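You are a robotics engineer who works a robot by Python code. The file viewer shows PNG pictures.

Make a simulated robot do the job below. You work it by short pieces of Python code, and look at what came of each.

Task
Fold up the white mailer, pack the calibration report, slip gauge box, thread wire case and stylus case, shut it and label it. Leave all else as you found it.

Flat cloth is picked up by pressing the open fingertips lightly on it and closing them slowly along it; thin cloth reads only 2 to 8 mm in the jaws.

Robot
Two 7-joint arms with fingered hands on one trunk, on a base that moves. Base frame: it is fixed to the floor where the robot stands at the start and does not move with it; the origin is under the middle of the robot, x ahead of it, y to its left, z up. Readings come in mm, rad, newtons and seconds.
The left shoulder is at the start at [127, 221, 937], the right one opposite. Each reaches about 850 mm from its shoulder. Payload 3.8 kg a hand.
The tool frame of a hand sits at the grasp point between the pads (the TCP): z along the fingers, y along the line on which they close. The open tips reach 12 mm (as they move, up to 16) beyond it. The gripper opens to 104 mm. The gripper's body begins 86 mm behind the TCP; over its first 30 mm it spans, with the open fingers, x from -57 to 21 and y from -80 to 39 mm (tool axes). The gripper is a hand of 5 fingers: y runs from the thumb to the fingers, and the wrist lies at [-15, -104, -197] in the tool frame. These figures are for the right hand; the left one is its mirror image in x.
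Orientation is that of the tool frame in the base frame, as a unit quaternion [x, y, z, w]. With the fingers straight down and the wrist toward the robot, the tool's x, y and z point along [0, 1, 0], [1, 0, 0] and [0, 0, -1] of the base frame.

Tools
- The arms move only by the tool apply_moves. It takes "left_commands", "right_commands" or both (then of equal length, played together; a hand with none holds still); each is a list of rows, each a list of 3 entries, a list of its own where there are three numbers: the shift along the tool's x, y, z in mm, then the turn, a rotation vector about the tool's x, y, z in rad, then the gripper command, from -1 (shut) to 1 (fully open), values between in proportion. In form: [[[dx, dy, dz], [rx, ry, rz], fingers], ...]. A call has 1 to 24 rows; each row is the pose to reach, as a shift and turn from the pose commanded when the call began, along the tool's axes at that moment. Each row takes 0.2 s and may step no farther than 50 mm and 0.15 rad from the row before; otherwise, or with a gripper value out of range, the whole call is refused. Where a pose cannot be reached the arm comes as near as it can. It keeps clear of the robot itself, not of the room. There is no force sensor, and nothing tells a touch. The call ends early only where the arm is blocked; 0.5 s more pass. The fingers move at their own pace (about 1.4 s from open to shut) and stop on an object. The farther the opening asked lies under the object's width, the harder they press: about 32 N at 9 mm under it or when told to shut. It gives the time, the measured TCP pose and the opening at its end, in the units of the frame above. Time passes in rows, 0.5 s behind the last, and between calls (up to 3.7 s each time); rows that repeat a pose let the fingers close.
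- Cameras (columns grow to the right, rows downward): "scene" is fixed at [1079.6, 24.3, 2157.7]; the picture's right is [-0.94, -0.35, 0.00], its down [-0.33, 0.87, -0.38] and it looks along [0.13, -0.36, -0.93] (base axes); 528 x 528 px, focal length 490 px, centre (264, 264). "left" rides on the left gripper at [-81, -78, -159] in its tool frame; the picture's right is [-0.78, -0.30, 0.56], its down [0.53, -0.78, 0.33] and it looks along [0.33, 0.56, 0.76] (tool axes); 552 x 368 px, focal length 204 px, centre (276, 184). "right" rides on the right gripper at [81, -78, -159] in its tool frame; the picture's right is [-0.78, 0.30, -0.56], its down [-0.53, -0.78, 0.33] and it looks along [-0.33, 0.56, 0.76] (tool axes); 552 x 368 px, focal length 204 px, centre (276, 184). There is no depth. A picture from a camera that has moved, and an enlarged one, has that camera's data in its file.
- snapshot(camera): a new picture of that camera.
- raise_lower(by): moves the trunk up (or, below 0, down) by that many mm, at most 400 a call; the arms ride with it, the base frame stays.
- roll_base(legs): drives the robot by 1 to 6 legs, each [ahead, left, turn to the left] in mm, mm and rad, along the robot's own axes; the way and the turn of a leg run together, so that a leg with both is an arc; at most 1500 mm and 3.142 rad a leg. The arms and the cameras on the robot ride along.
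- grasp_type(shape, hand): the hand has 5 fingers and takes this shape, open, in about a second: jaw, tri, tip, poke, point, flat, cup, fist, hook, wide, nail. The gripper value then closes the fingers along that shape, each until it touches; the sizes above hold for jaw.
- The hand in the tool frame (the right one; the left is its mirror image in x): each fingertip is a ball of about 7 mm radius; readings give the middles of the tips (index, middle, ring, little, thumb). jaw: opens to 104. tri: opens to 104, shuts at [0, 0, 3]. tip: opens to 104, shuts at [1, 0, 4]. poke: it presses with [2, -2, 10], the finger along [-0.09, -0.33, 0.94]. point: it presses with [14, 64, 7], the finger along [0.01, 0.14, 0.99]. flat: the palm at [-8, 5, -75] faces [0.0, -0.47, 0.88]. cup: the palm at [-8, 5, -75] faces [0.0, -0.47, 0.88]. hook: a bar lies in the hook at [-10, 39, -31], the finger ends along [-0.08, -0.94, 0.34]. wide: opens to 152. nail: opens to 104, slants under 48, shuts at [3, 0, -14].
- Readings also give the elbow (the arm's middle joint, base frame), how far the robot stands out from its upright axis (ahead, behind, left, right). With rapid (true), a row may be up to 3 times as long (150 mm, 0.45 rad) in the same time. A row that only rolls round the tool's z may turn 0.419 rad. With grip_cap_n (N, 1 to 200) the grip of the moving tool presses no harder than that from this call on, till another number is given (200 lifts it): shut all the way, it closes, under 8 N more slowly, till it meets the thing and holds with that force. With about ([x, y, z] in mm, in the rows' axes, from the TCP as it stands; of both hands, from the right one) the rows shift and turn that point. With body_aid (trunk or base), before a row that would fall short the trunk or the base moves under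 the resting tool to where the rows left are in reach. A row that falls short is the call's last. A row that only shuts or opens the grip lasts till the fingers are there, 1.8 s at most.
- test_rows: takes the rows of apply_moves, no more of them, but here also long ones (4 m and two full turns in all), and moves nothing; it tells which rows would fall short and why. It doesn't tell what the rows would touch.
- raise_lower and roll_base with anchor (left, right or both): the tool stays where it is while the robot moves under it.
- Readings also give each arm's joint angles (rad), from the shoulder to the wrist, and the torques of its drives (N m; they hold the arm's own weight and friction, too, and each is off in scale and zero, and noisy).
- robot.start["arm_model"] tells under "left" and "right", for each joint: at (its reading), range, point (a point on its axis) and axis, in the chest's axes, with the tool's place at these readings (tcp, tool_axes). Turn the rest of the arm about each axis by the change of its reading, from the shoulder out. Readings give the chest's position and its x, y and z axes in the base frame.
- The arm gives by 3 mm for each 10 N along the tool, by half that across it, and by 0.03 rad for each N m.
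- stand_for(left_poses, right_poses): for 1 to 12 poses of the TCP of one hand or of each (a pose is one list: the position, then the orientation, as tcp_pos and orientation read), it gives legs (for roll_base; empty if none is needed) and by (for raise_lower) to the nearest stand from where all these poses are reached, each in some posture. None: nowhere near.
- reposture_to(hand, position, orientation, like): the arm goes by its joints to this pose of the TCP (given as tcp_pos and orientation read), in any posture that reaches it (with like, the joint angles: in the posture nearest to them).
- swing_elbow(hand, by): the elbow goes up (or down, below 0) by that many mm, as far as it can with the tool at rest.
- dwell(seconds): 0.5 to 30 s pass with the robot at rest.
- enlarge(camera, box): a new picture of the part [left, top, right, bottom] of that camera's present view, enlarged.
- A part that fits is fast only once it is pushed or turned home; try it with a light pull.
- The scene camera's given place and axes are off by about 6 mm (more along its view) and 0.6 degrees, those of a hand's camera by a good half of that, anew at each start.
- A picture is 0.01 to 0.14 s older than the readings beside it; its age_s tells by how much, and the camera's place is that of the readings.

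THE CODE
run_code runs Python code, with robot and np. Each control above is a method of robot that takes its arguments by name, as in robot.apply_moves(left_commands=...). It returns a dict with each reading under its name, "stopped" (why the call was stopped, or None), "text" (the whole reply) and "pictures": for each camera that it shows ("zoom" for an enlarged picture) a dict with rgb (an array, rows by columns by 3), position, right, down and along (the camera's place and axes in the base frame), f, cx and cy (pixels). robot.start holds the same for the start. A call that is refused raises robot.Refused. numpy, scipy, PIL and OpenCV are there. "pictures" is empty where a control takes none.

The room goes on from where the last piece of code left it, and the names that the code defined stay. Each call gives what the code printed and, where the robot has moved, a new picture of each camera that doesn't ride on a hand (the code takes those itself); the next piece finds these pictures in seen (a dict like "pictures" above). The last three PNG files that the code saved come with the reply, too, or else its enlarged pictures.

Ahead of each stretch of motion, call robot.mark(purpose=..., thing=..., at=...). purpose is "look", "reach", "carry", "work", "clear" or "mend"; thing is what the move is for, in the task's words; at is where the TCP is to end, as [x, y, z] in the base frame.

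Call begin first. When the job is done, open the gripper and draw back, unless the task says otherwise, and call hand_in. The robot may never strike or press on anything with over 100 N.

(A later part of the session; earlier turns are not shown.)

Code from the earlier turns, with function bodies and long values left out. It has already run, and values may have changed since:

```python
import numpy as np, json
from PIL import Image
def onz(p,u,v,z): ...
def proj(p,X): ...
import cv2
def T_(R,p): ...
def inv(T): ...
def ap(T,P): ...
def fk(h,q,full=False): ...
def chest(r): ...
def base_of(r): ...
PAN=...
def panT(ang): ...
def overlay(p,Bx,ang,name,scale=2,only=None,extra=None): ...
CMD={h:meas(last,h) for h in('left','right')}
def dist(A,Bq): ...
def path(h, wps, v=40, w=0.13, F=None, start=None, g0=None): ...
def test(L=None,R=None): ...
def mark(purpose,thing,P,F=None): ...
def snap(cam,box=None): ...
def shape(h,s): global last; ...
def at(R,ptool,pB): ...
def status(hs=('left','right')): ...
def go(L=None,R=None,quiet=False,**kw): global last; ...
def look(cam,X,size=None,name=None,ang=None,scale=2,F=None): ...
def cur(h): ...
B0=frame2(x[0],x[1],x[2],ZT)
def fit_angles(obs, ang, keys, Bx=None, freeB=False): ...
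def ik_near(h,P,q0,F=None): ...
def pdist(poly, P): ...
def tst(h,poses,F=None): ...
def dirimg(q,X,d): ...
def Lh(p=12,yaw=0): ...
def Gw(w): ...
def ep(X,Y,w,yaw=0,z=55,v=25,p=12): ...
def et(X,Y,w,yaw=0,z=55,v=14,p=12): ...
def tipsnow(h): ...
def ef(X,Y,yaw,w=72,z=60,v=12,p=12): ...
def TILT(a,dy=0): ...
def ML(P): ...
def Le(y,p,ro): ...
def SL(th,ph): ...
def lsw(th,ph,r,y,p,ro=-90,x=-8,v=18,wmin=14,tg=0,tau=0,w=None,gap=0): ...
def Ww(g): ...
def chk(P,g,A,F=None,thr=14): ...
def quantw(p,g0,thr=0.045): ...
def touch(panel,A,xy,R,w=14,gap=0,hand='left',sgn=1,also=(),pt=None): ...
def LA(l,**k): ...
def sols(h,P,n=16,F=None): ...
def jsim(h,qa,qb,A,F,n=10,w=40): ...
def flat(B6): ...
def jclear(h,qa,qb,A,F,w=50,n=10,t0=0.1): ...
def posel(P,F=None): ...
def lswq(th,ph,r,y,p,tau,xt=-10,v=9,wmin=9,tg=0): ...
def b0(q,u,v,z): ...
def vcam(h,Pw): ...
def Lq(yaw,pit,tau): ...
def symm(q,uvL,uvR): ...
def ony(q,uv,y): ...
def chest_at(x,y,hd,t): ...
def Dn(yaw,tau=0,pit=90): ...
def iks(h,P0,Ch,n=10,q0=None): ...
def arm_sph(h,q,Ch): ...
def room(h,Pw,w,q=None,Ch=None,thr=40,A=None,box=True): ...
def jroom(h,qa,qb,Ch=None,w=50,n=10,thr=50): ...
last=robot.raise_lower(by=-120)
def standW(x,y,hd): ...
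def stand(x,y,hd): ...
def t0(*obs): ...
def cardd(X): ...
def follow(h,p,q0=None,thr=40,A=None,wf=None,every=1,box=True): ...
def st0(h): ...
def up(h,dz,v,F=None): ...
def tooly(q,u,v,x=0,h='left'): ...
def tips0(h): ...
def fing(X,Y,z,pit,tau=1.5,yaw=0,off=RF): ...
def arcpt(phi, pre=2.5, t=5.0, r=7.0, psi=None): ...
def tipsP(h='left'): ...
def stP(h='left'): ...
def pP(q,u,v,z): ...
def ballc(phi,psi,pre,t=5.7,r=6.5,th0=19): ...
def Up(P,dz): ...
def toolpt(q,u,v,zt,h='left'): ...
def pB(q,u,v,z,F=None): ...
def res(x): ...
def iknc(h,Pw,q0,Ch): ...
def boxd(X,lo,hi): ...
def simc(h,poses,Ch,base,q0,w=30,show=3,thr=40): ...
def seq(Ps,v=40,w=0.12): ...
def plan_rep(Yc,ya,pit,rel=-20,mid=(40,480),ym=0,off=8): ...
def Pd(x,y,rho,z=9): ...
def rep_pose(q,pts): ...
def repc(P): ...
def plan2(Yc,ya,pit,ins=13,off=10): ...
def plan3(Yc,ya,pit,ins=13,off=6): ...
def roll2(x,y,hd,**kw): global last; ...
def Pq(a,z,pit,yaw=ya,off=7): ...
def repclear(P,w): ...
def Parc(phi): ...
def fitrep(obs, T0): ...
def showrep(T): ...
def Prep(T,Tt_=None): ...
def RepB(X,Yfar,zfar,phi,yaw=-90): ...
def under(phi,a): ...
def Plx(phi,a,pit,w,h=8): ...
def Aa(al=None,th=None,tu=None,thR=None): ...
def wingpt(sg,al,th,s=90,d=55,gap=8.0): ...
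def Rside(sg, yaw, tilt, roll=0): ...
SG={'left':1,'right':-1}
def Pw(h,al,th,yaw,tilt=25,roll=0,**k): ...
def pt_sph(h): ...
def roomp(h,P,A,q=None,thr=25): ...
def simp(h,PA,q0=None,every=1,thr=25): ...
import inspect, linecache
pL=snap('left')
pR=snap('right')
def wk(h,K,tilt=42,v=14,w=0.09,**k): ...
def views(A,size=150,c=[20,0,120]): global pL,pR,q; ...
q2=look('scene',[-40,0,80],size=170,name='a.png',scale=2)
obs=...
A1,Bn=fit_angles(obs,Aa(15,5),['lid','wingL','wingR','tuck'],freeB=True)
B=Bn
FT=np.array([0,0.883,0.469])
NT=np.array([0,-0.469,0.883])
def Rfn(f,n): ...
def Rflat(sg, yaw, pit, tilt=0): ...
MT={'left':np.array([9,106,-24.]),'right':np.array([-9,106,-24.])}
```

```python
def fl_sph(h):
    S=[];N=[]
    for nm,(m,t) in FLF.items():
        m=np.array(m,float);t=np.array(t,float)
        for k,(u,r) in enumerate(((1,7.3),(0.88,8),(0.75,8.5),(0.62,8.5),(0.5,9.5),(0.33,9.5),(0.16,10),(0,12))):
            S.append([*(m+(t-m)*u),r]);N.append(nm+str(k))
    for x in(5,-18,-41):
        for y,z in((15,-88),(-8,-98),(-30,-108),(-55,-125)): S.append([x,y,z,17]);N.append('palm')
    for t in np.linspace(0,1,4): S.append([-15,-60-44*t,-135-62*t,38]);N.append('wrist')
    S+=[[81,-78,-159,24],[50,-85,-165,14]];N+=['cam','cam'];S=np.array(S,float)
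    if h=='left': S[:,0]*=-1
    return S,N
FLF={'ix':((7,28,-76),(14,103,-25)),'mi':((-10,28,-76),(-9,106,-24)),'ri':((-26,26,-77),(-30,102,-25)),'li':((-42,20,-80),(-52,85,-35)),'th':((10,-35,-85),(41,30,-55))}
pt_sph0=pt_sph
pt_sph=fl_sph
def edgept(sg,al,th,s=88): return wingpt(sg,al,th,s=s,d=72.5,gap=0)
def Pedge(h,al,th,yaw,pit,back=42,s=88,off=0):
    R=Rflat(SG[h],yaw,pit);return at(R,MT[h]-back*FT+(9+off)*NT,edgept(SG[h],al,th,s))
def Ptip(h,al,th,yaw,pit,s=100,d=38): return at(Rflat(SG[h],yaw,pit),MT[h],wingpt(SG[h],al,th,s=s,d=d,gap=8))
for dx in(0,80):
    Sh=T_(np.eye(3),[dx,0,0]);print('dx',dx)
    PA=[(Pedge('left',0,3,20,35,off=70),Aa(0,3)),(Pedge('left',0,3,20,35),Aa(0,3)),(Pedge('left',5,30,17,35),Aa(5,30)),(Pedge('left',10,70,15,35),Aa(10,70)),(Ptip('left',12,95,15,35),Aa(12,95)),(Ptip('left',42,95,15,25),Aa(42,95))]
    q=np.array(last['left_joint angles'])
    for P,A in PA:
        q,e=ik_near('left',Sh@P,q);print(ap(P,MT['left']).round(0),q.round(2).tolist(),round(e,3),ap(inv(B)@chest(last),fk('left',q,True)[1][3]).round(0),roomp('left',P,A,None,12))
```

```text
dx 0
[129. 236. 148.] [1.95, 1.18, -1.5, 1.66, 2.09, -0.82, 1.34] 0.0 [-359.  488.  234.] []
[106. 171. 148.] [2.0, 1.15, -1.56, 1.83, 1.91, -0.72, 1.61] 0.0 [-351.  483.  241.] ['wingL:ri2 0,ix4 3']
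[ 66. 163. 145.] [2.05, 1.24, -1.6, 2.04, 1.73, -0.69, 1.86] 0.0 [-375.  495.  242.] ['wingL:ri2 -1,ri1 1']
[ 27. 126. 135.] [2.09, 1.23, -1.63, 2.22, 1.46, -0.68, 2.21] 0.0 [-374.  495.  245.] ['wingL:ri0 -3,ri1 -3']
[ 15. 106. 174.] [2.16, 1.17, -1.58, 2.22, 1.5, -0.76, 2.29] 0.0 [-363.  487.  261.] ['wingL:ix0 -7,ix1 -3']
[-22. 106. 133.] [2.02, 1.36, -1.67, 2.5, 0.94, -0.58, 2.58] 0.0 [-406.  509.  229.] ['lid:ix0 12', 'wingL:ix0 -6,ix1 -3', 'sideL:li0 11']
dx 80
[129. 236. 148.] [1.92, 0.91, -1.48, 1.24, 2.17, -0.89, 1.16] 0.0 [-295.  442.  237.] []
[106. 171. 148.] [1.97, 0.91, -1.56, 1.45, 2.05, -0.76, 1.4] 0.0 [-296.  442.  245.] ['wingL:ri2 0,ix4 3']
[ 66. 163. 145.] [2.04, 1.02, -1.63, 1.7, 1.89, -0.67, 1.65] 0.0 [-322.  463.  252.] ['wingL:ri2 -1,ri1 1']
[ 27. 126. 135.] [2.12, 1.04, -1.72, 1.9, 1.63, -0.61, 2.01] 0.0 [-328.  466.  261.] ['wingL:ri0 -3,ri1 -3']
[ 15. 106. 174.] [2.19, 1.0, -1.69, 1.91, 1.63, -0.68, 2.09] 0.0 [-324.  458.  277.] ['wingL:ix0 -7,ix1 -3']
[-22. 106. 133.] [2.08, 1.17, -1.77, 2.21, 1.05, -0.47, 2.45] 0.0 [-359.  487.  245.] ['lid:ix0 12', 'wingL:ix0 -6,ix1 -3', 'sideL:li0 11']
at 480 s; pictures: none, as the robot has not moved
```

```python
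pt_sph=pt_sph0
W={}
for h in('left','right'):
    sg=SG[h];Pc=cur(h);So=Pedge(h,0,3,20,15,back=40,s=105,off=68)
    W[h]=path(h,[(T_(np.eye(3),[8,sg*18,0])@Pc,None,15),(T_(np.eye(3),[22,sg*50,4])@Pc,None,25),(So,None,30)],v=30,w=0.13)
    print(h,len(W[h]));simp(h,[(inv(B)@P,Aa(5,3)) for P,g in W[h]],thr=20)
test(W['left'],W['right'])
M=inv(B0)@base_of(last);print(M[:2,3],np.degrees(np.arctan2(M[1,0],M[0,0])), ap(inv(B),base_of(last)[:3,3]))
```

```text
left 9
[ 76. 159. 161.] [1.9, 1.22, -1.51, 1.84, 1.87, -0.71, 0.8]  elbz 226 ['wingL:ix1 1,ix0 2']
[ 83. 175. 162.] [1.89, 1.23, -1.5, 1.79, 1.92, -0.74, 0.73]  elbz 225 ['wingL:ix0 10,ix1 11']
[ 92. 195. 164.] [1.88, 1.23, -1.48, 1.72, 1.99, -0.77, 0.64]  elbz 225 []
[ 94. 197. 172.] [1.87, 1.24, -1.47, 1.72, 2.05, -0.73, 0.67]  elbz 222 []
[ 96. 199. 180.] [1.85, 1.26, -1.46, 1.73, 2.11, -0.68, 0.72]  elbz 220 []
[ 97. 200. 188.] [1.83, 1.27, -1.46, 1.74, 2.17, -0.63, 0.77]  elbz 218 []
[ 99. 200. 195.] [1.81, 1.29, -1.45, 1.76, 2.22, -0.57, 0.82]  elbz 216 []
[100. 201. 201.] [1.79, 1.3, -1.45, 1.79, 2.27, -0.51, 0.87]  elbz 214 []
[100. 201. 208.] [1.77, 1.31, -1.45, 1.81, 2.32, -0.44, 0.93]  elbz 213 []
right 8
[  75. -158.  161.] [1.89, 1.24, -1.49, 1.82, 1.9, -0.73, 0.76]  elbz 225 ['wingR:ix1 -1,ix0 1']
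[  84. -178.  163.] [1.88, 1.25, -1.48, 1.76, 1.96, -0.76, 0.67]  elbz 224 ['wingR:ix0 11,ix1 14']
[  92. -195.  167.] [1.86, 1.25, -1.46, 1.7, 2.03, -0.77, 0.61]  elbz 223 []
[  94. -197.  176.] [1.84, 1.26, -1.45, 1.71, 2.11, -0.72, 0.66]  elbz 220 []
[  96. -198.  185.] [1.82, 1.28, -1.44, 1.71, 2.18, -0.67, 0.7]  elbz 218 []
[  98. -200.  193.] [1.8, 1.29, -1.43, 1.73, 2.25, -0.61, 0.75]  elbz 216 []
[  99. -201.  201.] [1.77, 1.31, -1.43, 1.75, 2.32, -0.55, 0.8]  elbz 214 []
[ 100. -201.  208.] [1.75, 1.32, -1.42, 1.78, 2.38, -0.48, 0.85]  elbz 212 []
9 rows: every row is in reach
left fingertips at the last pose, as now bent (base frame): [[954.0, -580.0, 1057.0], [1020.0, -515.0, 1056.0], [1028.0, -510.0, 1043.0], [1034.0, -507.0, 1032.0], [983.0, -554.0, 1071.0]]
right fingertips at the last pose, as now bent (base frame): [[564.0, -482.0, 1059.0], [536.0, -394.0, 1060.0], [531.0, -386.0, 1046.0], [527.0, -381.0, 1035.0], [550.0, -446.0, 1073.0]]
[-566.71  213.34] -20.533312115079813 [-575.82    6.11 -850.  ]
at 480 s; pictures: scene
```

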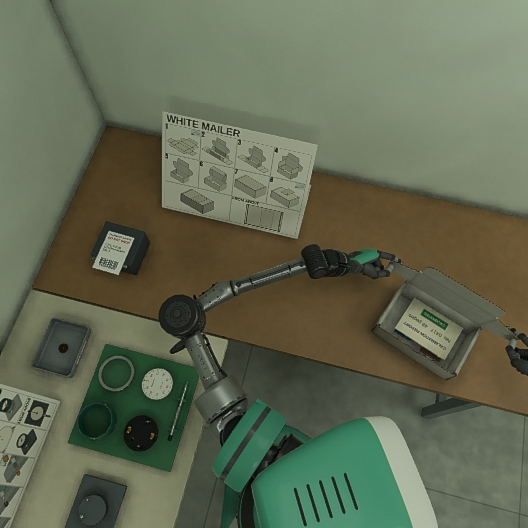

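```python
print({k:v for k,v in last.items() if 'stand' in k or 'axis' in k})
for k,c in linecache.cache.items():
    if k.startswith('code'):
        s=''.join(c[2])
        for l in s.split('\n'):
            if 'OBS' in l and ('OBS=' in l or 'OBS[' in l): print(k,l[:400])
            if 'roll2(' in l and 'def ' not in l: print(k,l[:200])
```

```text
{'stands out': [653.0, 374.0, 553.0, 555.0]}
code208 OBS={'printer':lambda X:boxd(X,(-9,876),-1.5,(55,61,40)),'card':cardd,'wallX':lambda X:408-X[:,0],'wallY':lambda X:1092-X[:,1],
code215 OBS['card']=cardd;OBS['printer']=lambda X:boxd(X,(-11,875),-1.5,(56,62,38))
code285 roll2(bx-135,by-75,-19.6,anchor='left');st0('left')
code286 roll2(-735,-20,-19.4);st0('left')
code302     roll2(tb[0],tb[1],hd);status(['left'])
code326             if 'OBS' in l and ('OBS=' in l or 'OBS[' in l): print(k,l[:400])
at 480 s; pictures: none, as the robot has not moved
```

```python
pt_sph=fl_sph
def Rdown(az,pit,roll=0):
    # flat hand, palm down: fingers toward azimuth az, down by pit; roll>0 turns the palm to the right of the fingers
    a,p,r=np.radians([az,pit,roll]);f=np.array([np.cos(p)*np.cos(a),np.cos(p)*np.sin(a),-np.sin(p)]);rt=np.array([np.sin(a),-np.cos(a),0]);n=np.cross(f,rt)
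    if n[2]>0:n=-n
    return Rfn(f,n*np.cos(r)+rt*np.sin(r))
def tuckpt(al,tu,Y=0,u=62,gap=8): return ap(panT(Aa(al,93,tu))['tuck'],[293+u,Y,-gap])
def lidpt(al,s,Y,gap=8): return ap(panT(Aa(al))['lid'],[153+s,Y,-gap])
C0=chest(last);Mb_=inv(B0)@base_of(last)
print(dist(C0,chest_at(-566.7,213.3,-20.53,100)))
def simT(h,PA,t,q=None,thr=12):
    Cn=chest_at(-566.7,213.3,-20.53,t);Sh=inv(B)@chest_at(-566.7,213.3,-20.53,100)@inv(Cn)@B
    q=np.array(last[h+'_joint angles'] if q is None else q)
    for P,A in PA:
        q,e=ik_near(h,Sh@P,q);print(ap(P,MT[h]).round(0),q.round(2).tolist(),round(e,3),ap(inv(B)@Cn,fk(h,q,True)[1][3]).round(0),roomp(h,P,A,None,thr))
    return q
for t in(200,280):
    print('t',t)
    PA=[(Pedge('left',0,3,20,15,40,105,68),Aa(0,3)),(Pedge('left',0,3,20,15,40,105),Aa(0,3)),(Pedge('left',10,70,15,15,36,105),Aa(10,70)),(Ptip('left',12,95,15,15,92),Aa(12,95)),(Ptip('left',40,95,15,25,92),Aa(40,95))]
    PA+=[(at(Rdown(-35,25),MT['left'],tuckpt(40,tu,20)),Aa(40,92,tu)) for tu in(0,45,80,115)]
    simT('left',PA,t)
```

```text
(np.float64(14.167160915709944), np.float64(0.031458047129330875))
t 200
[133. 233. 178.] [1.29, 1.15, -1.34, 1.6, 2.62, -0.38, 0.42] 0.0 [-390.  482.  271.] []
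[110. 169. 178.] [1.43, 1.14, -1.54, 1.78, 2.48, -0.17, 0.61] 0.0 [-380.  480.  284.] ['wingL:li0 1,li1 1']
[ 25. 126. 167.] [1.96, 1.16, -2.22, 2.18, 2.62, 0.32, 0.6] 0.0 [-387.  485.  341.] ['wingL:ri1 -2,ri2 -2']
[ 17. 106. 166.] [1.97, 1.1, -2.24, 2.21, 2.67, 0.39, 0.58] 0.0 [-373.  477.  347.] ['wingL:ix0 -4,mi0 -2']
[-15. 106. 131.] [2.23, 1.02, -2.51, 2.28, 2.86, 0.38, 0.6] 0.0 [-369.  467.  388.] ['wingL:ix0 -6,ix1 -3', 'sideL:li0 8', 'inL:li0 11']
[-49.  20. 245.] [2.84, 0.57, -2.57, 2.22, 1.81, -0.42, 0.73] 0.0 [-398.  371.  544.] ['tuck:mi1 -5,mi2 -4']
[-77.  20. 205.] [2.78, 0.62, -2.57, 2.34, 1.41, -0.43, 1.09] 0.0 [-388.  382.  530.] ['tuck:ix0 -3,mi0 -2']
[-74.  20. 167.] [2.65, 0.61, -2.57, 2.34, 1.12, -0.44, 1.3] 0.0 [-362.  382.  510.] ['tuck:ri0 -6,mi0 -2']
[-50.  20. 138.] [2.5, 0.6, -2.55, 2.25, 0.99, -0.44, 1.35] 0.0 [-335.  377.  487.] ['tuck:ri0 -8,li0 -4']
t 280
[133. 233. 178.] [0.93, 0.94, -1.2, 1.3, 2.74, -0.46, 0.11] 0.0 [-394.  446.  309.] []
[110. 169. 178.] [0.95, 0.94, -1.27, 1.49, 2.7, -0.25, 0.17] 0.0 [-394.  446.  309.] ['wingL:li0 1,li1 1']
[ 25. 126. 167.] [0.86, 1.06, -1.35, 1.91, 2.68, 0.16, 0.17] 0.0 [-426.  468.  311.] ['wingL:ri1 -2,ri2 -2']
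[ 17. 106. 166.] [0.89, 1.03, -1.4, 1.94, 2.7, 0.22, 0.15] 0.0 [-418.  462.  310.] ['wingL:ix0 -4,mi0 -2']
[-15. 106. 131.] [1.28, 1.06, -1.85, 2.02, 2.86, 0.3, 0.24] 0.0 [-398.  467.  361.] ['wingL:ix0 -6,ix1 -3', 'sideL:li0 8', 'inL:li0 11']
[-49.  20. 245.] [2.64, 0.18, -2.57, 2.19, 2.86, 0.09, -0.23] 0.523 [-397.  263.  659.] ['tuck:mi1 -5,mi2 -4']
[-77.  20. 205.] [2.59, 0.14, -2.57, 2.29, 2.86, 0.27, -0.26] 0.569 [-384.  252.  651.] ['tuck:ix0 -3,mi0 -2']
[-74.  20. 167.] [2.46, 0.14, -2.57, 2.26, 2.86, 0.36, -0.33] 0.617 [-355.  250.  627.] ['tuck:ri0 -6,mi0 -2']
[-50.  20. 138.] [2.33, 0.16, -2.57, 2.14, 2.86, 0.36, -0.41] 0.632 [-329.  257.  598.] ['tuck:ri0 -8,li0 -4']
at 480 s; pictures: none, as the robot has not moved
```

```python
print(robot.start['stands out'])
p=snap('scene')
for uv in[(170,527),(227,341),(0,527)]: print(ap(inv(B0),onz(p,uv[0],uv[1],850)))
pics=[(k,v) for k,v in globals().items() if isinstance(v,dict) and 'rgb' in v and 'along' in v]
Xl=ap(B0,[[-960,593,-600],[-1100,593,-400],[-900,510,0]])
for k,v in pics:
    d=(Xl-v['position'])@v['along']
    if d.min()>50:
        u=proj(v,Xl);H,Wd=v['rgb'].shape[:2]
        ins=(u[:,0]>0)&(u[:,0]<Wd)&(u[:,1]>0)&(u[:,1]<H)
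        if ins.any(): print(k,u.round(0).tolist(),ins)
for k,v in robot.start['pictures'].items():
    d=(Xl-v['position'])@v['along'];print(k,d,proj(v,Xl).round(0).tolist())
```

```text
[571.0, 316.0, 317.0, 573.0]
[-646.77  521.16    0.  ]
[-181.5   514.83    0.  ]
[-747.21  911.09    0.  ]
L0 [[243.0, 189.0], [208.0, 192.0], [168.0, 152.0]] [ True  True  True]
L1 [[243.0, 188.0], [207.0, 192.0], [167.0, 151.0]] [ True  True  True]
scene [1601.34 1364.8  1060.55] [[155.0, 607.0], [123.0, 685.0], [143.0, 661.0]]
right [995.7  788.4  519.78] [[92.0, -17.0], [43.0, -103.0], [66.0, -242.0]]
left [1444.79 1330.59  923.47] [[243.0, 189.0], [208.0, 192.0], [168.0, 152.0]]
at 480 s; pictures: none, as the robot has not moved
```

```python
v=robot.start['pictures']['left']
im=np.ascontiguousarray(np.array(Image.fromarray(np.asarray(v['rgb']).astype(np.uint8)).resize((552*4,368*4),Image.LANCZOS)))
im=np.clip(im.astype(float)*1.5,0,255).astype(np.uint8)
for X in range(-200,-1500,-200):
    for Y,z,c in((593,-850,(255,0,0)),(510,0,(0,255,255))):
        u=proj(v,ap(B0,[X,Y,z]))*4;cv2.circle(im,(int(u[0]),int(u[1])),4,c,1);cv2.putText(im,str(X),(int(u[0])+4,int(u[1])),0,0.45,c,1)
Image.fromarray(im[300:1200,400:1600]).save('a.png')
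```

```text
at 480 s; pictures: a.png
```

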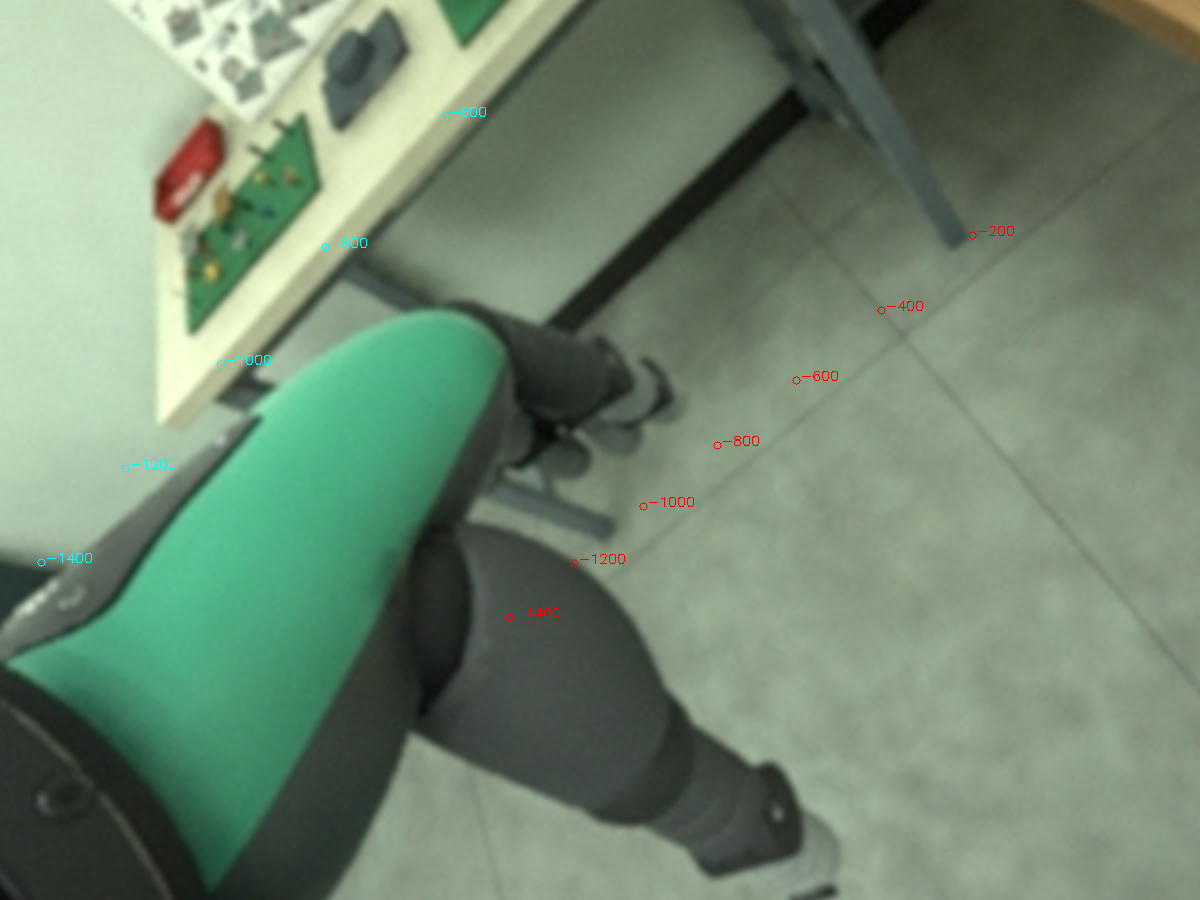

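```python
mark('mend','lid wings of the white mailer',inv(B)@W['left'][-1][0])
ok=go(W['left'],W['right'],quiet=True)
if ok:
    C_={h:CMD[h].copy() for h in CMD}
    roll2(-662,213.3,-20.5,anchor='both')
    shape('left','flat');shape('right','flat')
    for h in C_: print(h,dist(C_[h],CMD[h]),tipsnow(h).round(1).tolist())
    status()
    views(Aa(0,3),size=190,c=[30,40,120])
```

```text
None [] at [-662.   217.2] -20.8 t 484.4 [-151.0, 306.0]
left flat 96.1 [[-10.6, 92.5, -20.7], [11.4, 99.5, -11.3], [32.3, 93.1, -19.1], [56.7, 67.2, -28.9], [-42.4, 55.4, -48.4]]
right flat 0.1 [[11.4, 92.1, -19.6], [-11.9, 98.6, -11.6], [-31.9, 88.3, -14.9], [-57.6, 65.4, -28.1], [42.5, 55.5, -47.0]]
left (np.float64(1.6309506430299407), np.float64(1.8317531195063658e-17)) [[-12.5, 95.1, -22.9], [10.5, 104.9, -18.4], [32.8, 95.9, -22.4], [55.0, 73.7, -33.4], [-41.5, 54.9, -45.9]]
right (np.float64(0.5385164807134251), np.float64(3.698292050237037e-17)) [[14.1, 89.2, -21.0], [-9.2, 96.4, -14.1], [-29.7, 86.0, -17.8], [-54.4, 62.3, -30.0], [44.7, 53.8, -49.3]]
left tcpB [ 36.05 192.06 206.9 ] lag [-0.37 -0.91  0.02] rot [-4.6   0.32 -0.52] w 96.1 q [1.72, 1.05, -1.36, 1.34, 2.46, -0.62, 0.69] elb [-415.15  437.29  201.1 ]
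   tipsB [[128.3, 229.1, 198.6], [132.1, 227.8, 174.1], [118.2, 232.4, 155.8], [90.1, 242.7, 140.8], [94.9, 242.5, 238.9]] 
   tipsT [[-11.3, 96.1, -24.2], [11.3, 105.2, -19.6], [-41.0, 56.7, -46.2]] tau [14.77, 0.64, 9.11, -0.93, 0.44, 0.35, -0.16]
right tcpB [  34.53 -194.16  211.6 ] lag [-1.97 -1.65  3.42] rot [-1.29 -2.3   1.53] w 0.1 q [1.77, 1.0, -1.42, 1.41, 2.38, -0.53, 0.81] elb [-407.72 -475.9   212.1 ]
   tipsB [[123.5, -226.1, 204.2], [125.2, -221.2, 179.2], [110.0, -224.8, 162.6], [80.2, -236.7, 144.6], [92.4, -244.8, 245.9]] 
   tipsT [[11.4, 92.1, -19.6], [-11.9, 98.6, -11.6], [42.5, 55.5, -47.0]] tau [13.99, 0.64, 9.39, 0.58, 0.27, 0.86, -0.07]
at 486 s; pictures: scene, a.png, b.png, c.png
```

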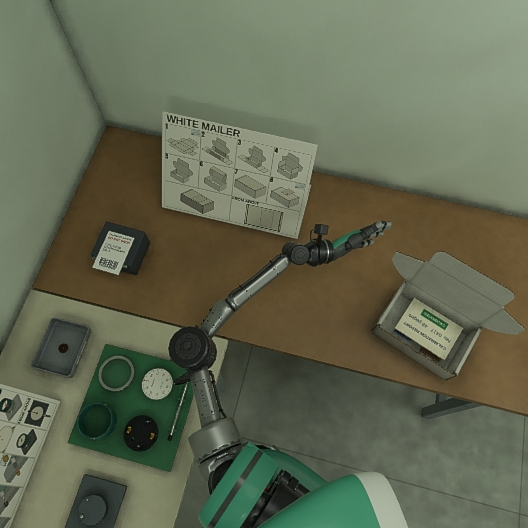

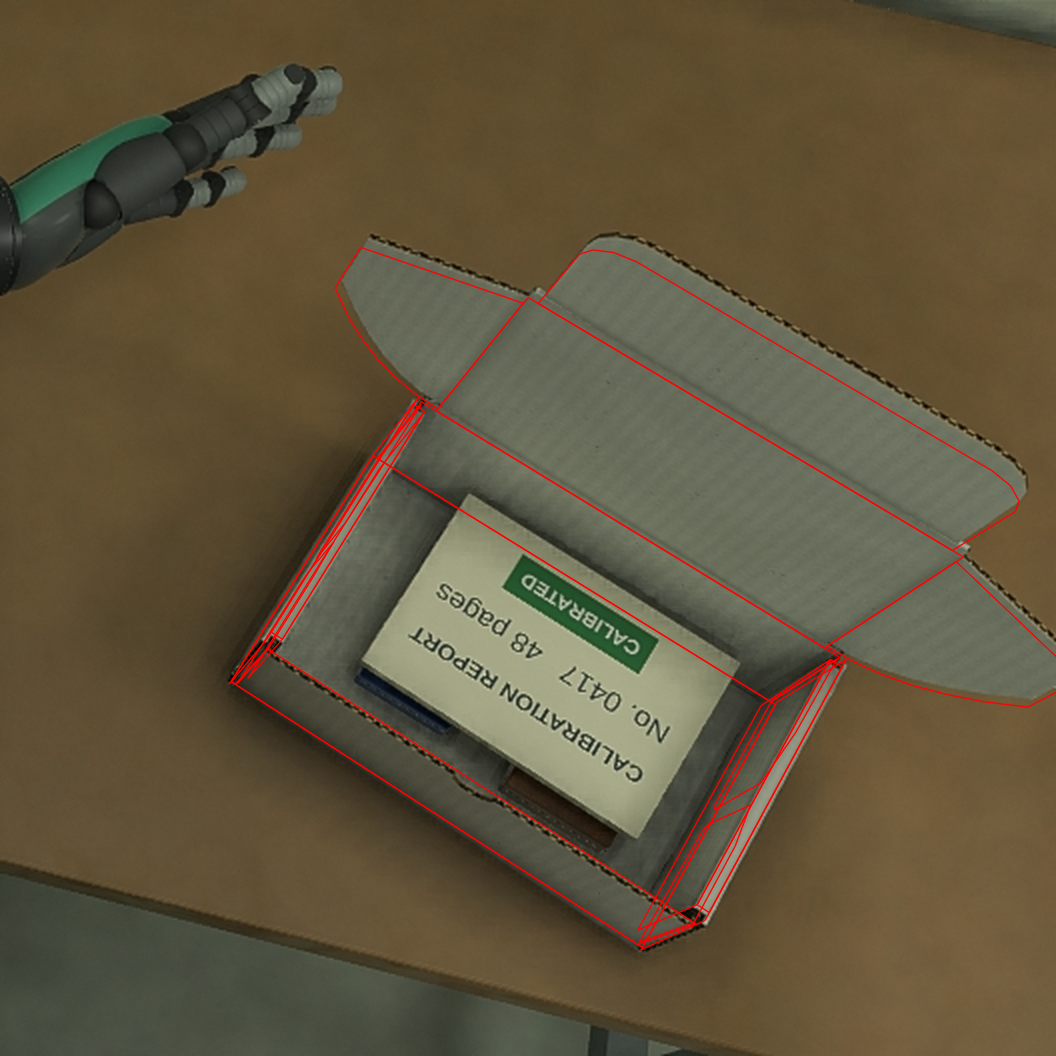

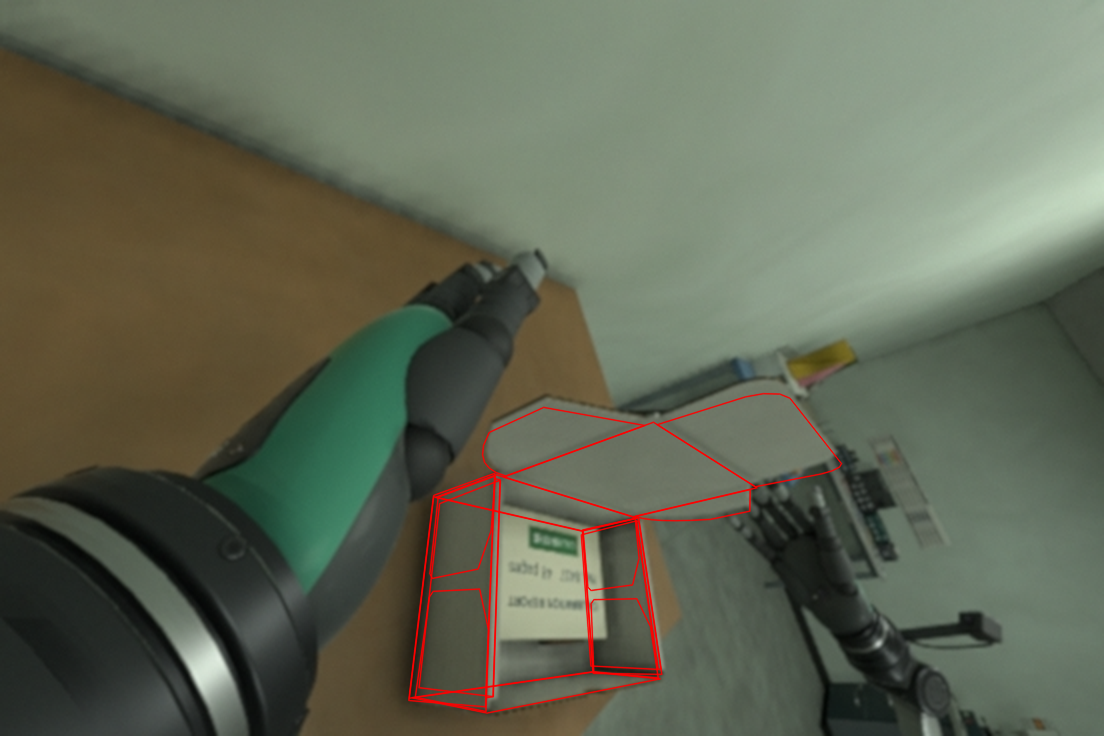

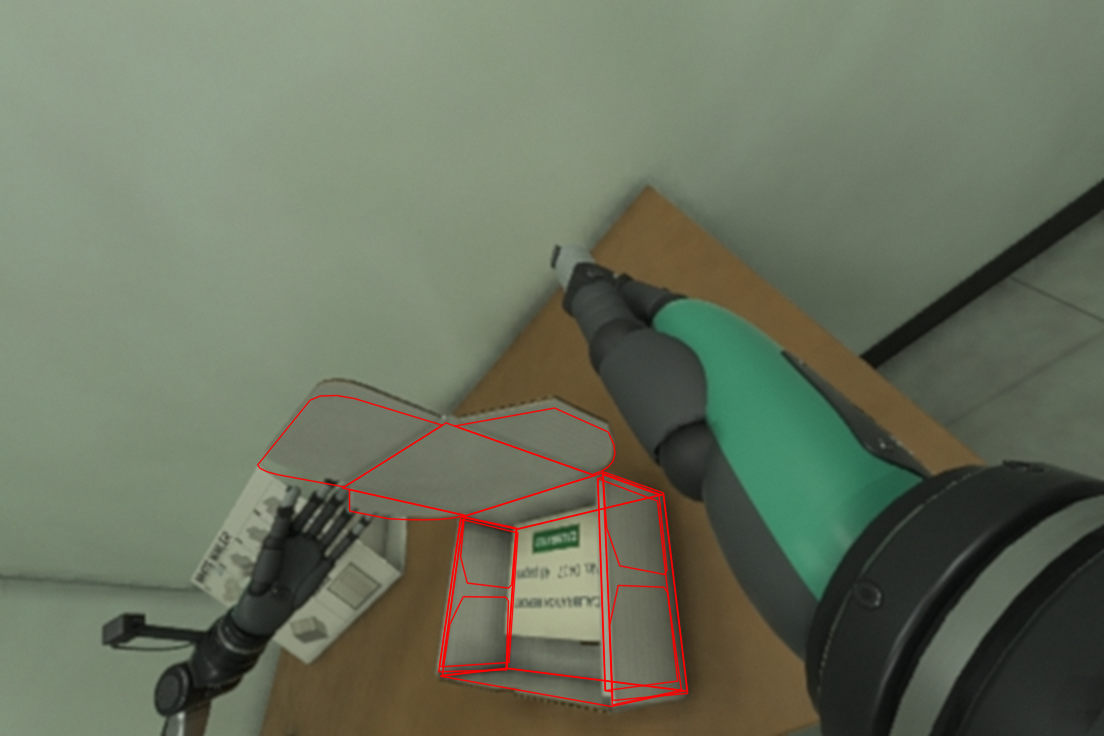

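```python
for h in('left','right'): print(h,tipsnow(h).round(1).tolist())
obs=[(q,'base',(-73,114,-1.5),230,683),(q,'base',(-73,-114,-1.5),641,952),(q,'back',(153,110.5),419,400),(q,'back',(153,-110.5),845,658),(q,'lid',(293,102.5),538,288),(q,'lid',(293,-102.5),968,545),(q,'wingL',(261,174),371,237),
(pL,'wingL',(261,174),546,397),(pR,'wingR',(261,-174),554,398),(pR,'lid',(293,-102.5),449,415),(pL,'lid',(293,102.5),655,413)]
A2,Bn=fit_angles(obs,Aa(0,3),['lid','wingL','wingR'],freeB=True)
qa=look('scene',[90,235,190],size=60,name='a.png',scale=2)
qb=look('right',[90,235,190],size=110,name='b.png',scale=2)
qc=look('left',[90,-235,190],size=110,name='c.png',scale=2)
```

```text
left [[-12.5, 95.1, -22.9], [10.5, 104.9, -18.4], [32.8, 95.9, -22.4], [55.0, 73.7, -33.4], [-41.5, 54.9, -45.9]]
right [[14.1, 89.2, -21.0], [-9.2, 96.4, -14.1], [-29.7, 86.0, -17.8], [-54.4, 62.3, -30.0], [44.7, 53.8, -49.3]]
{'lid': np.float64(-2.4), 'wingL': np.float64(1.6), 'wingR': np.float64(1.6)} [ 0.29 -0.55 -0.13] res [0.6  0.94 2.26 1.52 0.8  1.27 0.67 1.17 1.06 0.57 1.95]
at 486 s; pictures: scene, a.png, b.png, c.png
```

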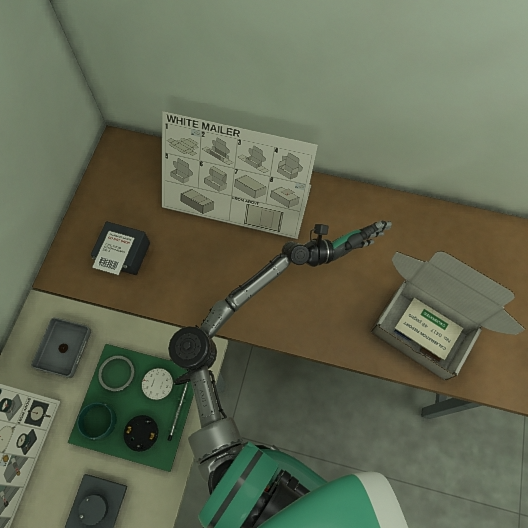

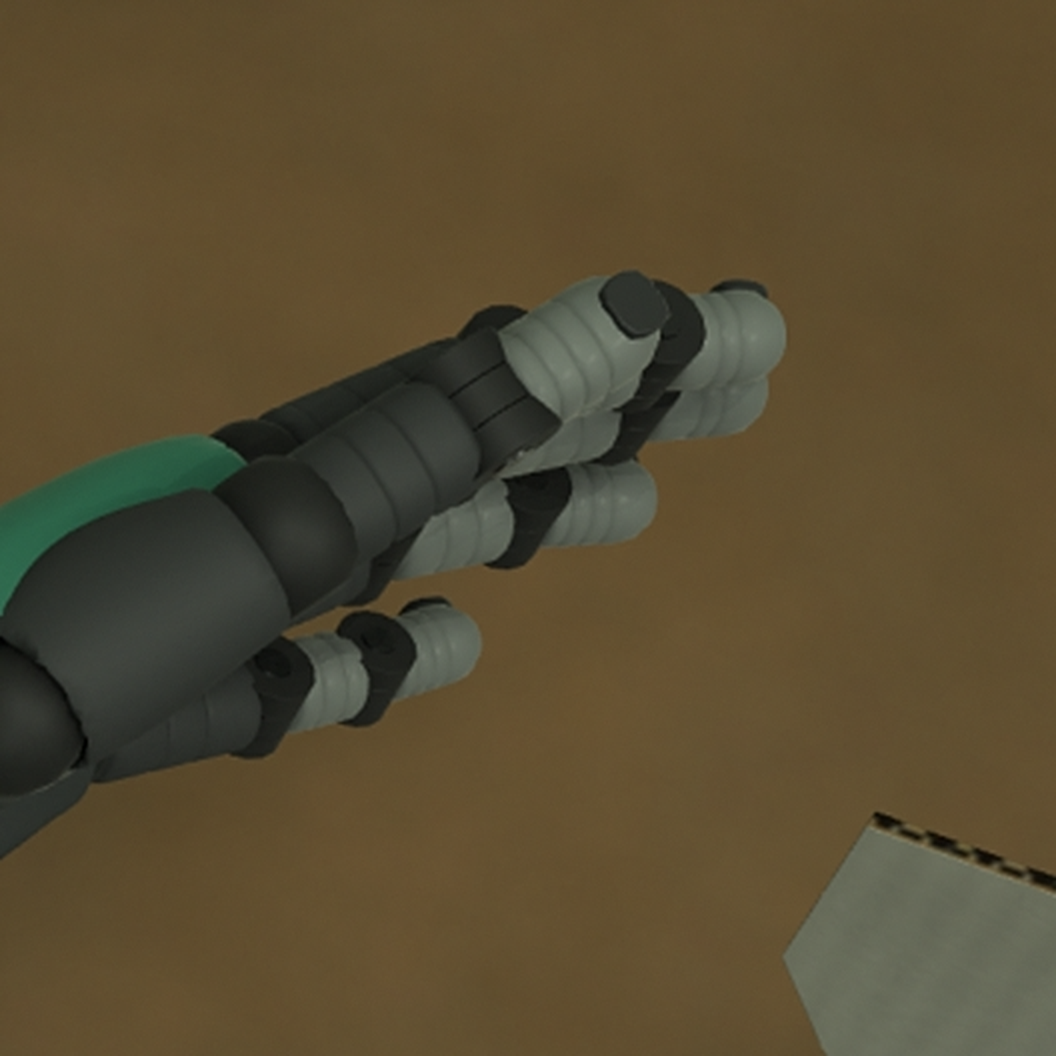

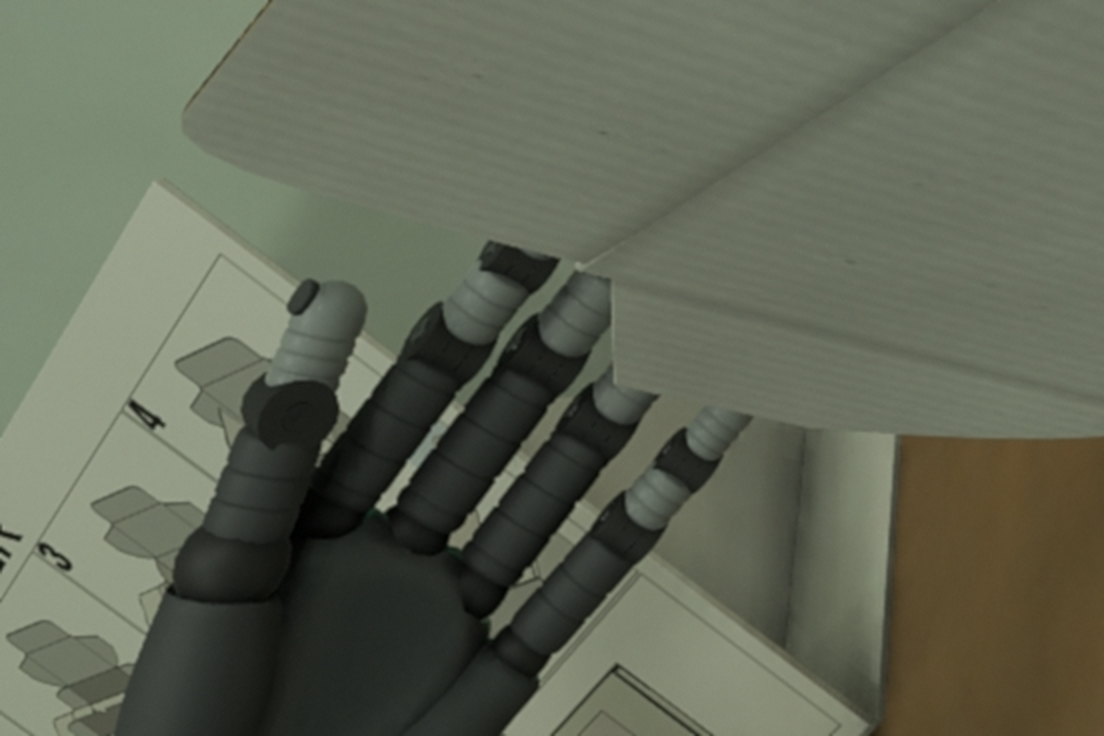

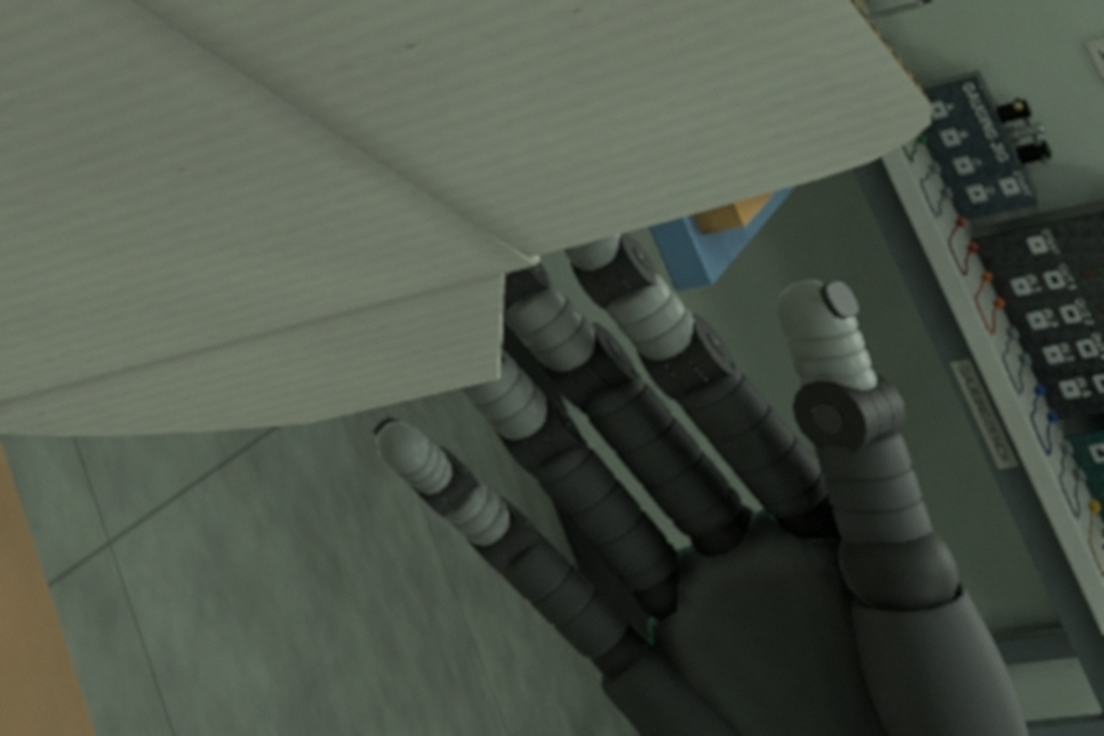

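```python
B=Bn;Bb=inv(B0)@B;ANG=A2
def fn2t(x,f,n): return np.array([x,0,0])+f*FT+n*NT
FJ={'ix':[(7,-10,-80),(9,36,-76),(10.5,59,-71),(11.5,73.5,-66.4)],'mi':[(-10,-8,-80),(-11,42,-77),(-11,68,-71.5),(-11.3,83.7,-66.6)],
    'ri':[(-27,-11,-80),(-30,35,-75.5),(-32,59,-70),(-33,74.2,-64.9)],'li':[(-42,-19,-78),(-49,17,-73),(-53,36,-68.5),(-55.5,49.6,-64.3)],'th':[(18,-60,-78),(30,-25,-74),(38,6,-70),(41,28.4,-67.4)]}
def fl_sph(h):
    S=[];N=[]
    for nm,J in FJ.items():
        J=[fn2t(*j) for j in J];rr={'li':(9,7.5,7,6.3),'th':(16,12,9.5,8)}.get(nm,(10,8.7,7.7,7))
        for k in range(3):
            for u in np.linspace(0,1,9 if k==0 else 6)[1:]: S.append([*(J[k]*(1-u)+J[k+1]*u),rr[k]*(1-u)+rr[k+1]*u]);N.append(nm+'PMD'[k]+('*' if k==2 and u==1 else ''))
    for x in(5,-18,-41):
        for y,z in((15,-88),(-8,-98),(-30,-108),(-55,-125)): S.append([x,y,z,17]);N.append('palm')
    for t in np.linspace(0,1,4): S.append([-15,-60-44*t,-135-62*t,38]);N.append('wrist')
    S+=[[81,-78,-159,24],[50,-85,-165,14]];N+=['cam','cam'];S=np.array(S,float)
    if h=='left': S[:,0]*=-1
    return S,N
pt_sph=fl_sph
MT={'left':fn2t(11.3,83.7,-66.6),'right':fn2t(-11.3,83.7,-66.6)}
def gapto(h,P,A,k):
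    S,N=fl_sph(h);X=ap(inv(panT(A)[k])@P,S[:,:3]);d=pdist(PAN[k][3],X)-S[:,3];i=d.argmin();return d[i],N[i],X[i]
def touch(h,P,A,k,dirn,pen=0.5):
    dirn=np.array(dirn,float);P=T_(np.eye(3),-40*dirn)@P
    for i in range(200):
        d=gapto(h,P,A,k)[0]+pen
        if d<0.03:break
        P=T_(np.eye(3),dirn*min(d,5))@P
    return P
def Psq(h,al,th,yaw,pit,s=103,f=40,pen=0.5,al0=None):
    sg=SG[h];k='wingL' if sg>0 else 'wingR'
    P=at(Rflat(sg,yaw,pit),fn2t(sg*11.3,f,-67),edgept(sg,al,th,s));return touch(h,P,Aa(al,th),k,[0,-sg,0],pen)
SQ=[(-2.4,2,14,10),(-1,10,14,10),(1,20,13,10),(3,32,11,10),(4,45,9,10),(5,58,7,10),(6,70,5,10),(6,80,5,10),(7,90,5,10),(7,96,5,10)]
q_=np.array(last['left_joint angles'])
for a_,t_,y_,p_ in SQ:
    P=Psq('left',a_,t_,y_,p_);d,n,X=gapto('left',P,Aa(a_,t_),'wingL');q_,e=ik_near('left',P,q_)
    print(a_,t_,ap(P,MT['left']).round(1),n,(X-[153,101.5,0]).round(0),(ap(inv(panT(Aa(a_,t_))['wingL'])@P,MT['left'])-[153,101.5,0]).round(0),q_.round(2).tolist(),round(e,3),roomp('left',P,Aa(a_,t_),None,12))
```

```text
-2.4 2 [117.5 172.  179.2] liD* [58. 78. -4.] [ 98.  69. -42.] [1.83, 1.08, -1.56, 1.62, 2.24, -0.22, 0.98] 0.0 ['wingL:liD* -0,liD -0']
-1 10 [105.  171.4 179.5] liD* [58. 78. -3.] [ 97.  64. -41.] [1.87, 1.11, -1.61, 1.68, 2.21, -0.2, 1.02] 0.0 ['wingL:liD* -0,liD 0']
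1 20 [ 89.3 169.1 179.1] liD* [58. 78. -3.] [ 95.  58. -39.] [2.0, 1.15, -1.78, 1.77, 2.1, -0.12, 1.18] 0.0 ['wingL:liD* -0,liD 1']
3 32 [ 72.5 163.9 177.6] liD* [58. 78. -3.] [ 94.  51. -36.] [2.46, 1.09, -2.32, 1.87, 2.04, 0.08, 1.41] 0.0 ['wingL:liD* -0,liD 1']
4 45 [ 58.2 155.2 176. ] liD* [58. 78. -4.] [ 93.  45. -31.] [2.66, 0.99, -2.57, 1.96, 2.32, 0.23, 1.25] 0.0 ['wingL:liD* -0,liD 1']
5 58 [ 46.5 143.8 174.3] liD* [58. 78. -5.] [ 92.  39. -26.] [2.67, 0.97, -2.57, 2.03, 2.63, 0.3, 0.96] 0.0 ['wingL:liD* -0,liD 1']
6 70 [ 38.3 131.6 172.4] liD* [58. 77. -5.] [ 91.  35. -19.] [2.68, 0.93, -2.57, 2.08, 2.79, 0.39, 0.84] 0.0 ['wingL:liD* -0,liD 1']
6 80 [ 35.1 119.7 172.1] liD* [58. 76. -6.] [ 91.  32. -13.] [2.68, 0.89, -2.56, 2.1, 2.82, 0.43, 0.84] 0.0 ['wingL:liD* -0,riD* -0']
7 90 [ 32.3 111.5 170.6] riD* [ 73.  46. -10.] [ 91.  31. -10.] [2.68, 0.87, -2.56, 2.11, 2.84, 0.46, 0.84] 0.0 ['wingL:riD* -0,miD* 0']
7 96 [ 32.7 107.9 170.6] miD* [ 91.  30. -10.] [ 91.  30. -10.] [2.67, 0.85, -2.55, 2.11, 2.84, 0.47, 0.84] 0.0 ['wingL:miD* -0,ixD* 0']
at 486 s; pictures: none, as the robot has not moved
```

```python
def Psq(h,al,th,yaw,pit,s=96,f=45,pen=0.5):
    sg=SG[h];k='wingL' if sg>0 else 'wingR'
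    P=at(Rflat(sg,yaw,pit),fn2t(sg*31,f,-65),edgept(sg,al,th,s));return touch(h,P,Aa(al,th),k,[0,-sg,0],pen)
SQ=[(-2.4,2,14,30),(-1,10,14,30),(1,20,13,30),(3,32,11,30),(4,45,9,30),(5,58,7,30),(6,70,6,30),(6,80,6,30),(7,90,6,30),(7,96,6,30)]
for h in('left','right'):
  q_=np.array(last[h+'_joint angles']);k='wingL' if h=='left' else 'wingR';o=[153,SG[h]*101.5,0]
  for a_,t_,y_,p_ in SQ:
    P=Psq(h,a_,t_,y_,p_);d,n,X=gapto(h,P,Aa(a_,t_),k);q_,e=ik_near(h,P,q_)
    print(a_,t_,ap(P,MT[h]).round(1),n,(X-o).round(0),(ap(inv(panT(Aa(a_,t_))[k])@P,MT[h])-o).round(0),q_.round(2).tolist(),round(e,3),roomp(h,P,Aa(a_,t_),None,12))
```

```text
-2.4 2 [118.  167.2 177.5] riM [94. 81. -6.] [ 96.  64. -42.] [2.08, 0.93, -1.68, 1.44, 2.07, -0.64, 1.42] 0.0 ['wingL:riM -0,riM 0']
-1 10 [105.6 166.4 177.8] riM [94. 80. -7.] [ 95.  59. -41.] [2.1, 0.97, -1.7, 1.5, 2.04, -0.63, 1.46] 0.0 ['wingL:riM -0,riM 0']
1 20 [ 90.2 164.  177.4] riM [94. 79. -8.] [ 93.  53. -38.] [2.14, 1.01, -1.73, 1.59, 1.97, -0.6, 1.56] 0.0 ['wingL:riM -0,riM 0']
3 32 [ 73.5 159.1 175.9] riM [93. 78. -9.] [ 92.  47. -34.] [2.2, 1.05, -1.79, 1.7, 1.85, -0.56, 1.73] 0.0 ['wingL:riM -0,riM 0']
4 45 [ 59.2 150.5 174.4] riM [ 93.  76. -10.] [ 91.  41. -29.] [2.26, 1.06, -1.85, 1.79, 1.7, -0.54, 1.92] 0.0 ['wingL:riM -0,riM 0']
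5 58 [ 47.6 139.2 172.6] riM [ 93.  74. -10.] [ 90.  36. -22.] [2.3, 1.05, -1.89, 1.86, 1.54, -0.53, 2.13] 0.0 ['wingL:riM -0,riM 0']
6 70 [ 39.4 127.9 170.7] riD* [ 77.  52. -10.] [ 90.  33. -16.] [2.32, 1.04, -1.91, 1.91, 1.43, -0.54, 2.27] 0.0 ['wingL:riD* -0,riD -0']
6 80 [ 36.2 119.5 170.4] riD* [ 77.  51. -10.] [ 90.  31. -13.] [2.32, 1.03, -1.91, 1.92, 1.39, -0.54, 2.33] 0.0 ['wingL:riD* -0,riD 0']
7 90 [ 33.5 111.5 168.9] ixD* [113.  24. -10.] [ 89.  30. -10.] [2.32, 1.01, -1.91, 1.94, 1.35, -0.54, 2.38] 0.0 ['wingL:ixD* -0,miD* -0']
7 96 [ 33.9 109.  169. ] ixD* [113.  23. -10.] [ 89.  28. -11.] [2.32, 1.01, -1.91, 1.93, 1.35, -0.54, 2.39] 0.0 ['wingL:ixD* -0,miD* 1']
-2.4 2 [ 118.  -167.2  177.5] riM [ 94. -81.  -6.] [ 96. -64. -42.] [2.16, 0.84, -1.79, 1.46, 2.02, -0.55, 1.56] 0.0 ['wingR:riM -0,riM 0']
-1 10 [ 105.6 -166.4  177.8] riM [ 94. -80.  -7.] [ 95. -59. -41.] [2.19, 0.87, -1.81, 1.53, 1.99, -0.54, 1.61] 0.0 ['wingR:riM -0,riM 0']
1 20 [  90.2 -164.   177.4] riM [ 94. -79.  -8.] [ 93. -53. -38.] [2.24, 0.9, -1.86, 1.62, 1.91, -0.51, 1.72] 0.0 ['wingR:riM -0,riM 0']
3 32 [  73.5 -159.1  175.9] riM [ 93. -78.  -9.] [ 92. -47. -34.] [2.32, 0.92, -1.95, 1.72, 1.77, -0.47, 1.93] 0.0 ['wingR:riM -0,riM 0']
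4 45 [  59.2 -150.5  174.4] riM [ 93. -76. -10.] [ 91. -41. -29.] [2.39, 0.91, -2.02, 1.8, 1.6, -0.44, 2.16] 0.0 ['wingR:riM -0,riM 0']
5 58 [  47.6 -139.2  172.6] riM [ 93. -74. -10.] [ 90. -36. -22.] [2.43, 0.89, -2.05, 1.86, 1.42, -0.45, 2.4] 0.0 ['wingR:riM -0,riM 0']
6 70 [  39.4 -127.9  170.7] riD* [ 77. -52. -10.] [ 90. -33. -16.] [2.44, 0.87, -2.06, 1.9, 1.3, -0.47, 2.55] 0.0 ['wingR:riD* -0,riD -0']
6 80 [  36.2 -119.5  170.4] riD* [ 77. -51. -10.] [ 90. -31. -13.] [2.44, 0.85, -2.05, 1.91, 1.26, -0.48, 2.6] 0.0 ['wingR:riD* -0,riD 0']
7 90 [  33.5 -111.5  168.9] ixD* [113. -24. -10.] [ 89. -30. -10.] [2.43, 0.84, -2.04, 1.92, 1.23, -0.49, 2.64] 0.0 ['wingR:ixD* -0,miD* -0']
7 96 [  33.9 -109.   169. ] ixD* [113. -23. -10.] [ 89. -28. -11.] [2.43, 0.83, -2.04, 1.91, 1.22, -0.49, 2.65] 0.0 ['wingR:ixD* -0,miD* 1']
at 486 s; pictures: none, as the robot has not moved
```

```python
SQ=[(-2.4,2),(-1,10),(1,20),(3,32),(4,45),(5,58),(6,70),(6,80),(7,90),(7,96)]
PS={h:[Psq(h,a_,t_,14,30) for a_,t_ in SQ] for h in('left','right')}
W={h:path(h,[(T_(np.eye(3),[2,SG[h]*10,0])@PS[h][0],None,25),(PS[h][0],None,8)]+[(P,None,11) for P in PS[h][1:5]],w=0.11) for h in PS}
print([len(W[h]) for h in W])
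test(W['left'],W['right'])
for h in W: simp(h,[(inv(B)@P,ANG) for P,g in W[h][:5]],thr=15)
for h in W:
    print(h,tst(h,[(P,1) for P in PS[h]]+[(Ptip(h,a_,95,14,30,90,30),1) for a_ in(20,30,42)]))
```

```text
[10, 10]
10 rows: every row is in reach
left fingertips at the last pose, as now bent (base frame): [[908.0, -530.0, 1050.0], [910.0, -529.0, 1025.0], [918.0, -511.0, 1011.0], [933.0, -483.0, 1004.0], [921.0, -509.0, 1098.0]]
right fingertips at the last pose, as now bent (base frame): [[632.0, -456.0, 1053.0], [634.0, -452.0, 1028.0], [636.0, -434.0, 1016.0], [636.0, -397.0, 1008.0], [624.0, -432.0, 1102.0]]
[101. 181. 209.] [1.86, 1.03, -1.48, 1.39, 2.31, -0.6, 0.95]  elbz 224 []
[101. 161. 211.] [1.98, 0.99, -1.59, 1.41, 2.17, -0.62, 1.2]  elbz 244 []
[100. 143. 214.] [2.07, 0.94, -1.66, 1.42, 2.08, -0.65, 1.39]  elbz 261 ['wingL:liD* 6,riM 8']
[ 98. 135. 214.] [2.08, 0.93, -1.68, 1.43, 2.07, -0.64, 1.41]  elbz 262 ['wingL:riM -0,riM 0']
[ 88. 134. 214.] [2.1, 0.96, -1.69, 1.49, 2.04, -0.63, 1.45]  elbz 263 ['wingL:riM -6,riD -5']
[ 101. -180.  210.] [1.92, 0.96, -1.58, 1.45, 2.22, -0.5, 1.1]  elbz 234 []
[ 101. -159.  212.] [2.06, 0.9, -1.7, 1.46, 2.1, -0.53, 1.36]  elbz 260 []
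[ 100. -142.  214.] [2.15, 0.85, -1.77, 1.45, 2.03, -0.56, 1.53]  elbz 278 ['wingR:liD* 6,riM 7']
[  98. -135.  214.] [2.16, 0.84, -1.79, 1.46, 2.02, -0.55, 1.56]  elbz 281 ['wingR:riM -0,riM 0']
[  88. -134.  214.] [2.18, 0.86, -1.81, 1.52, 1.99, -0.54, 1.6]  elbz 283 ['wingR:riD -6,riM -6']
left every row is in reach
right every row is in reach
at 486 s; pictures: scene
```

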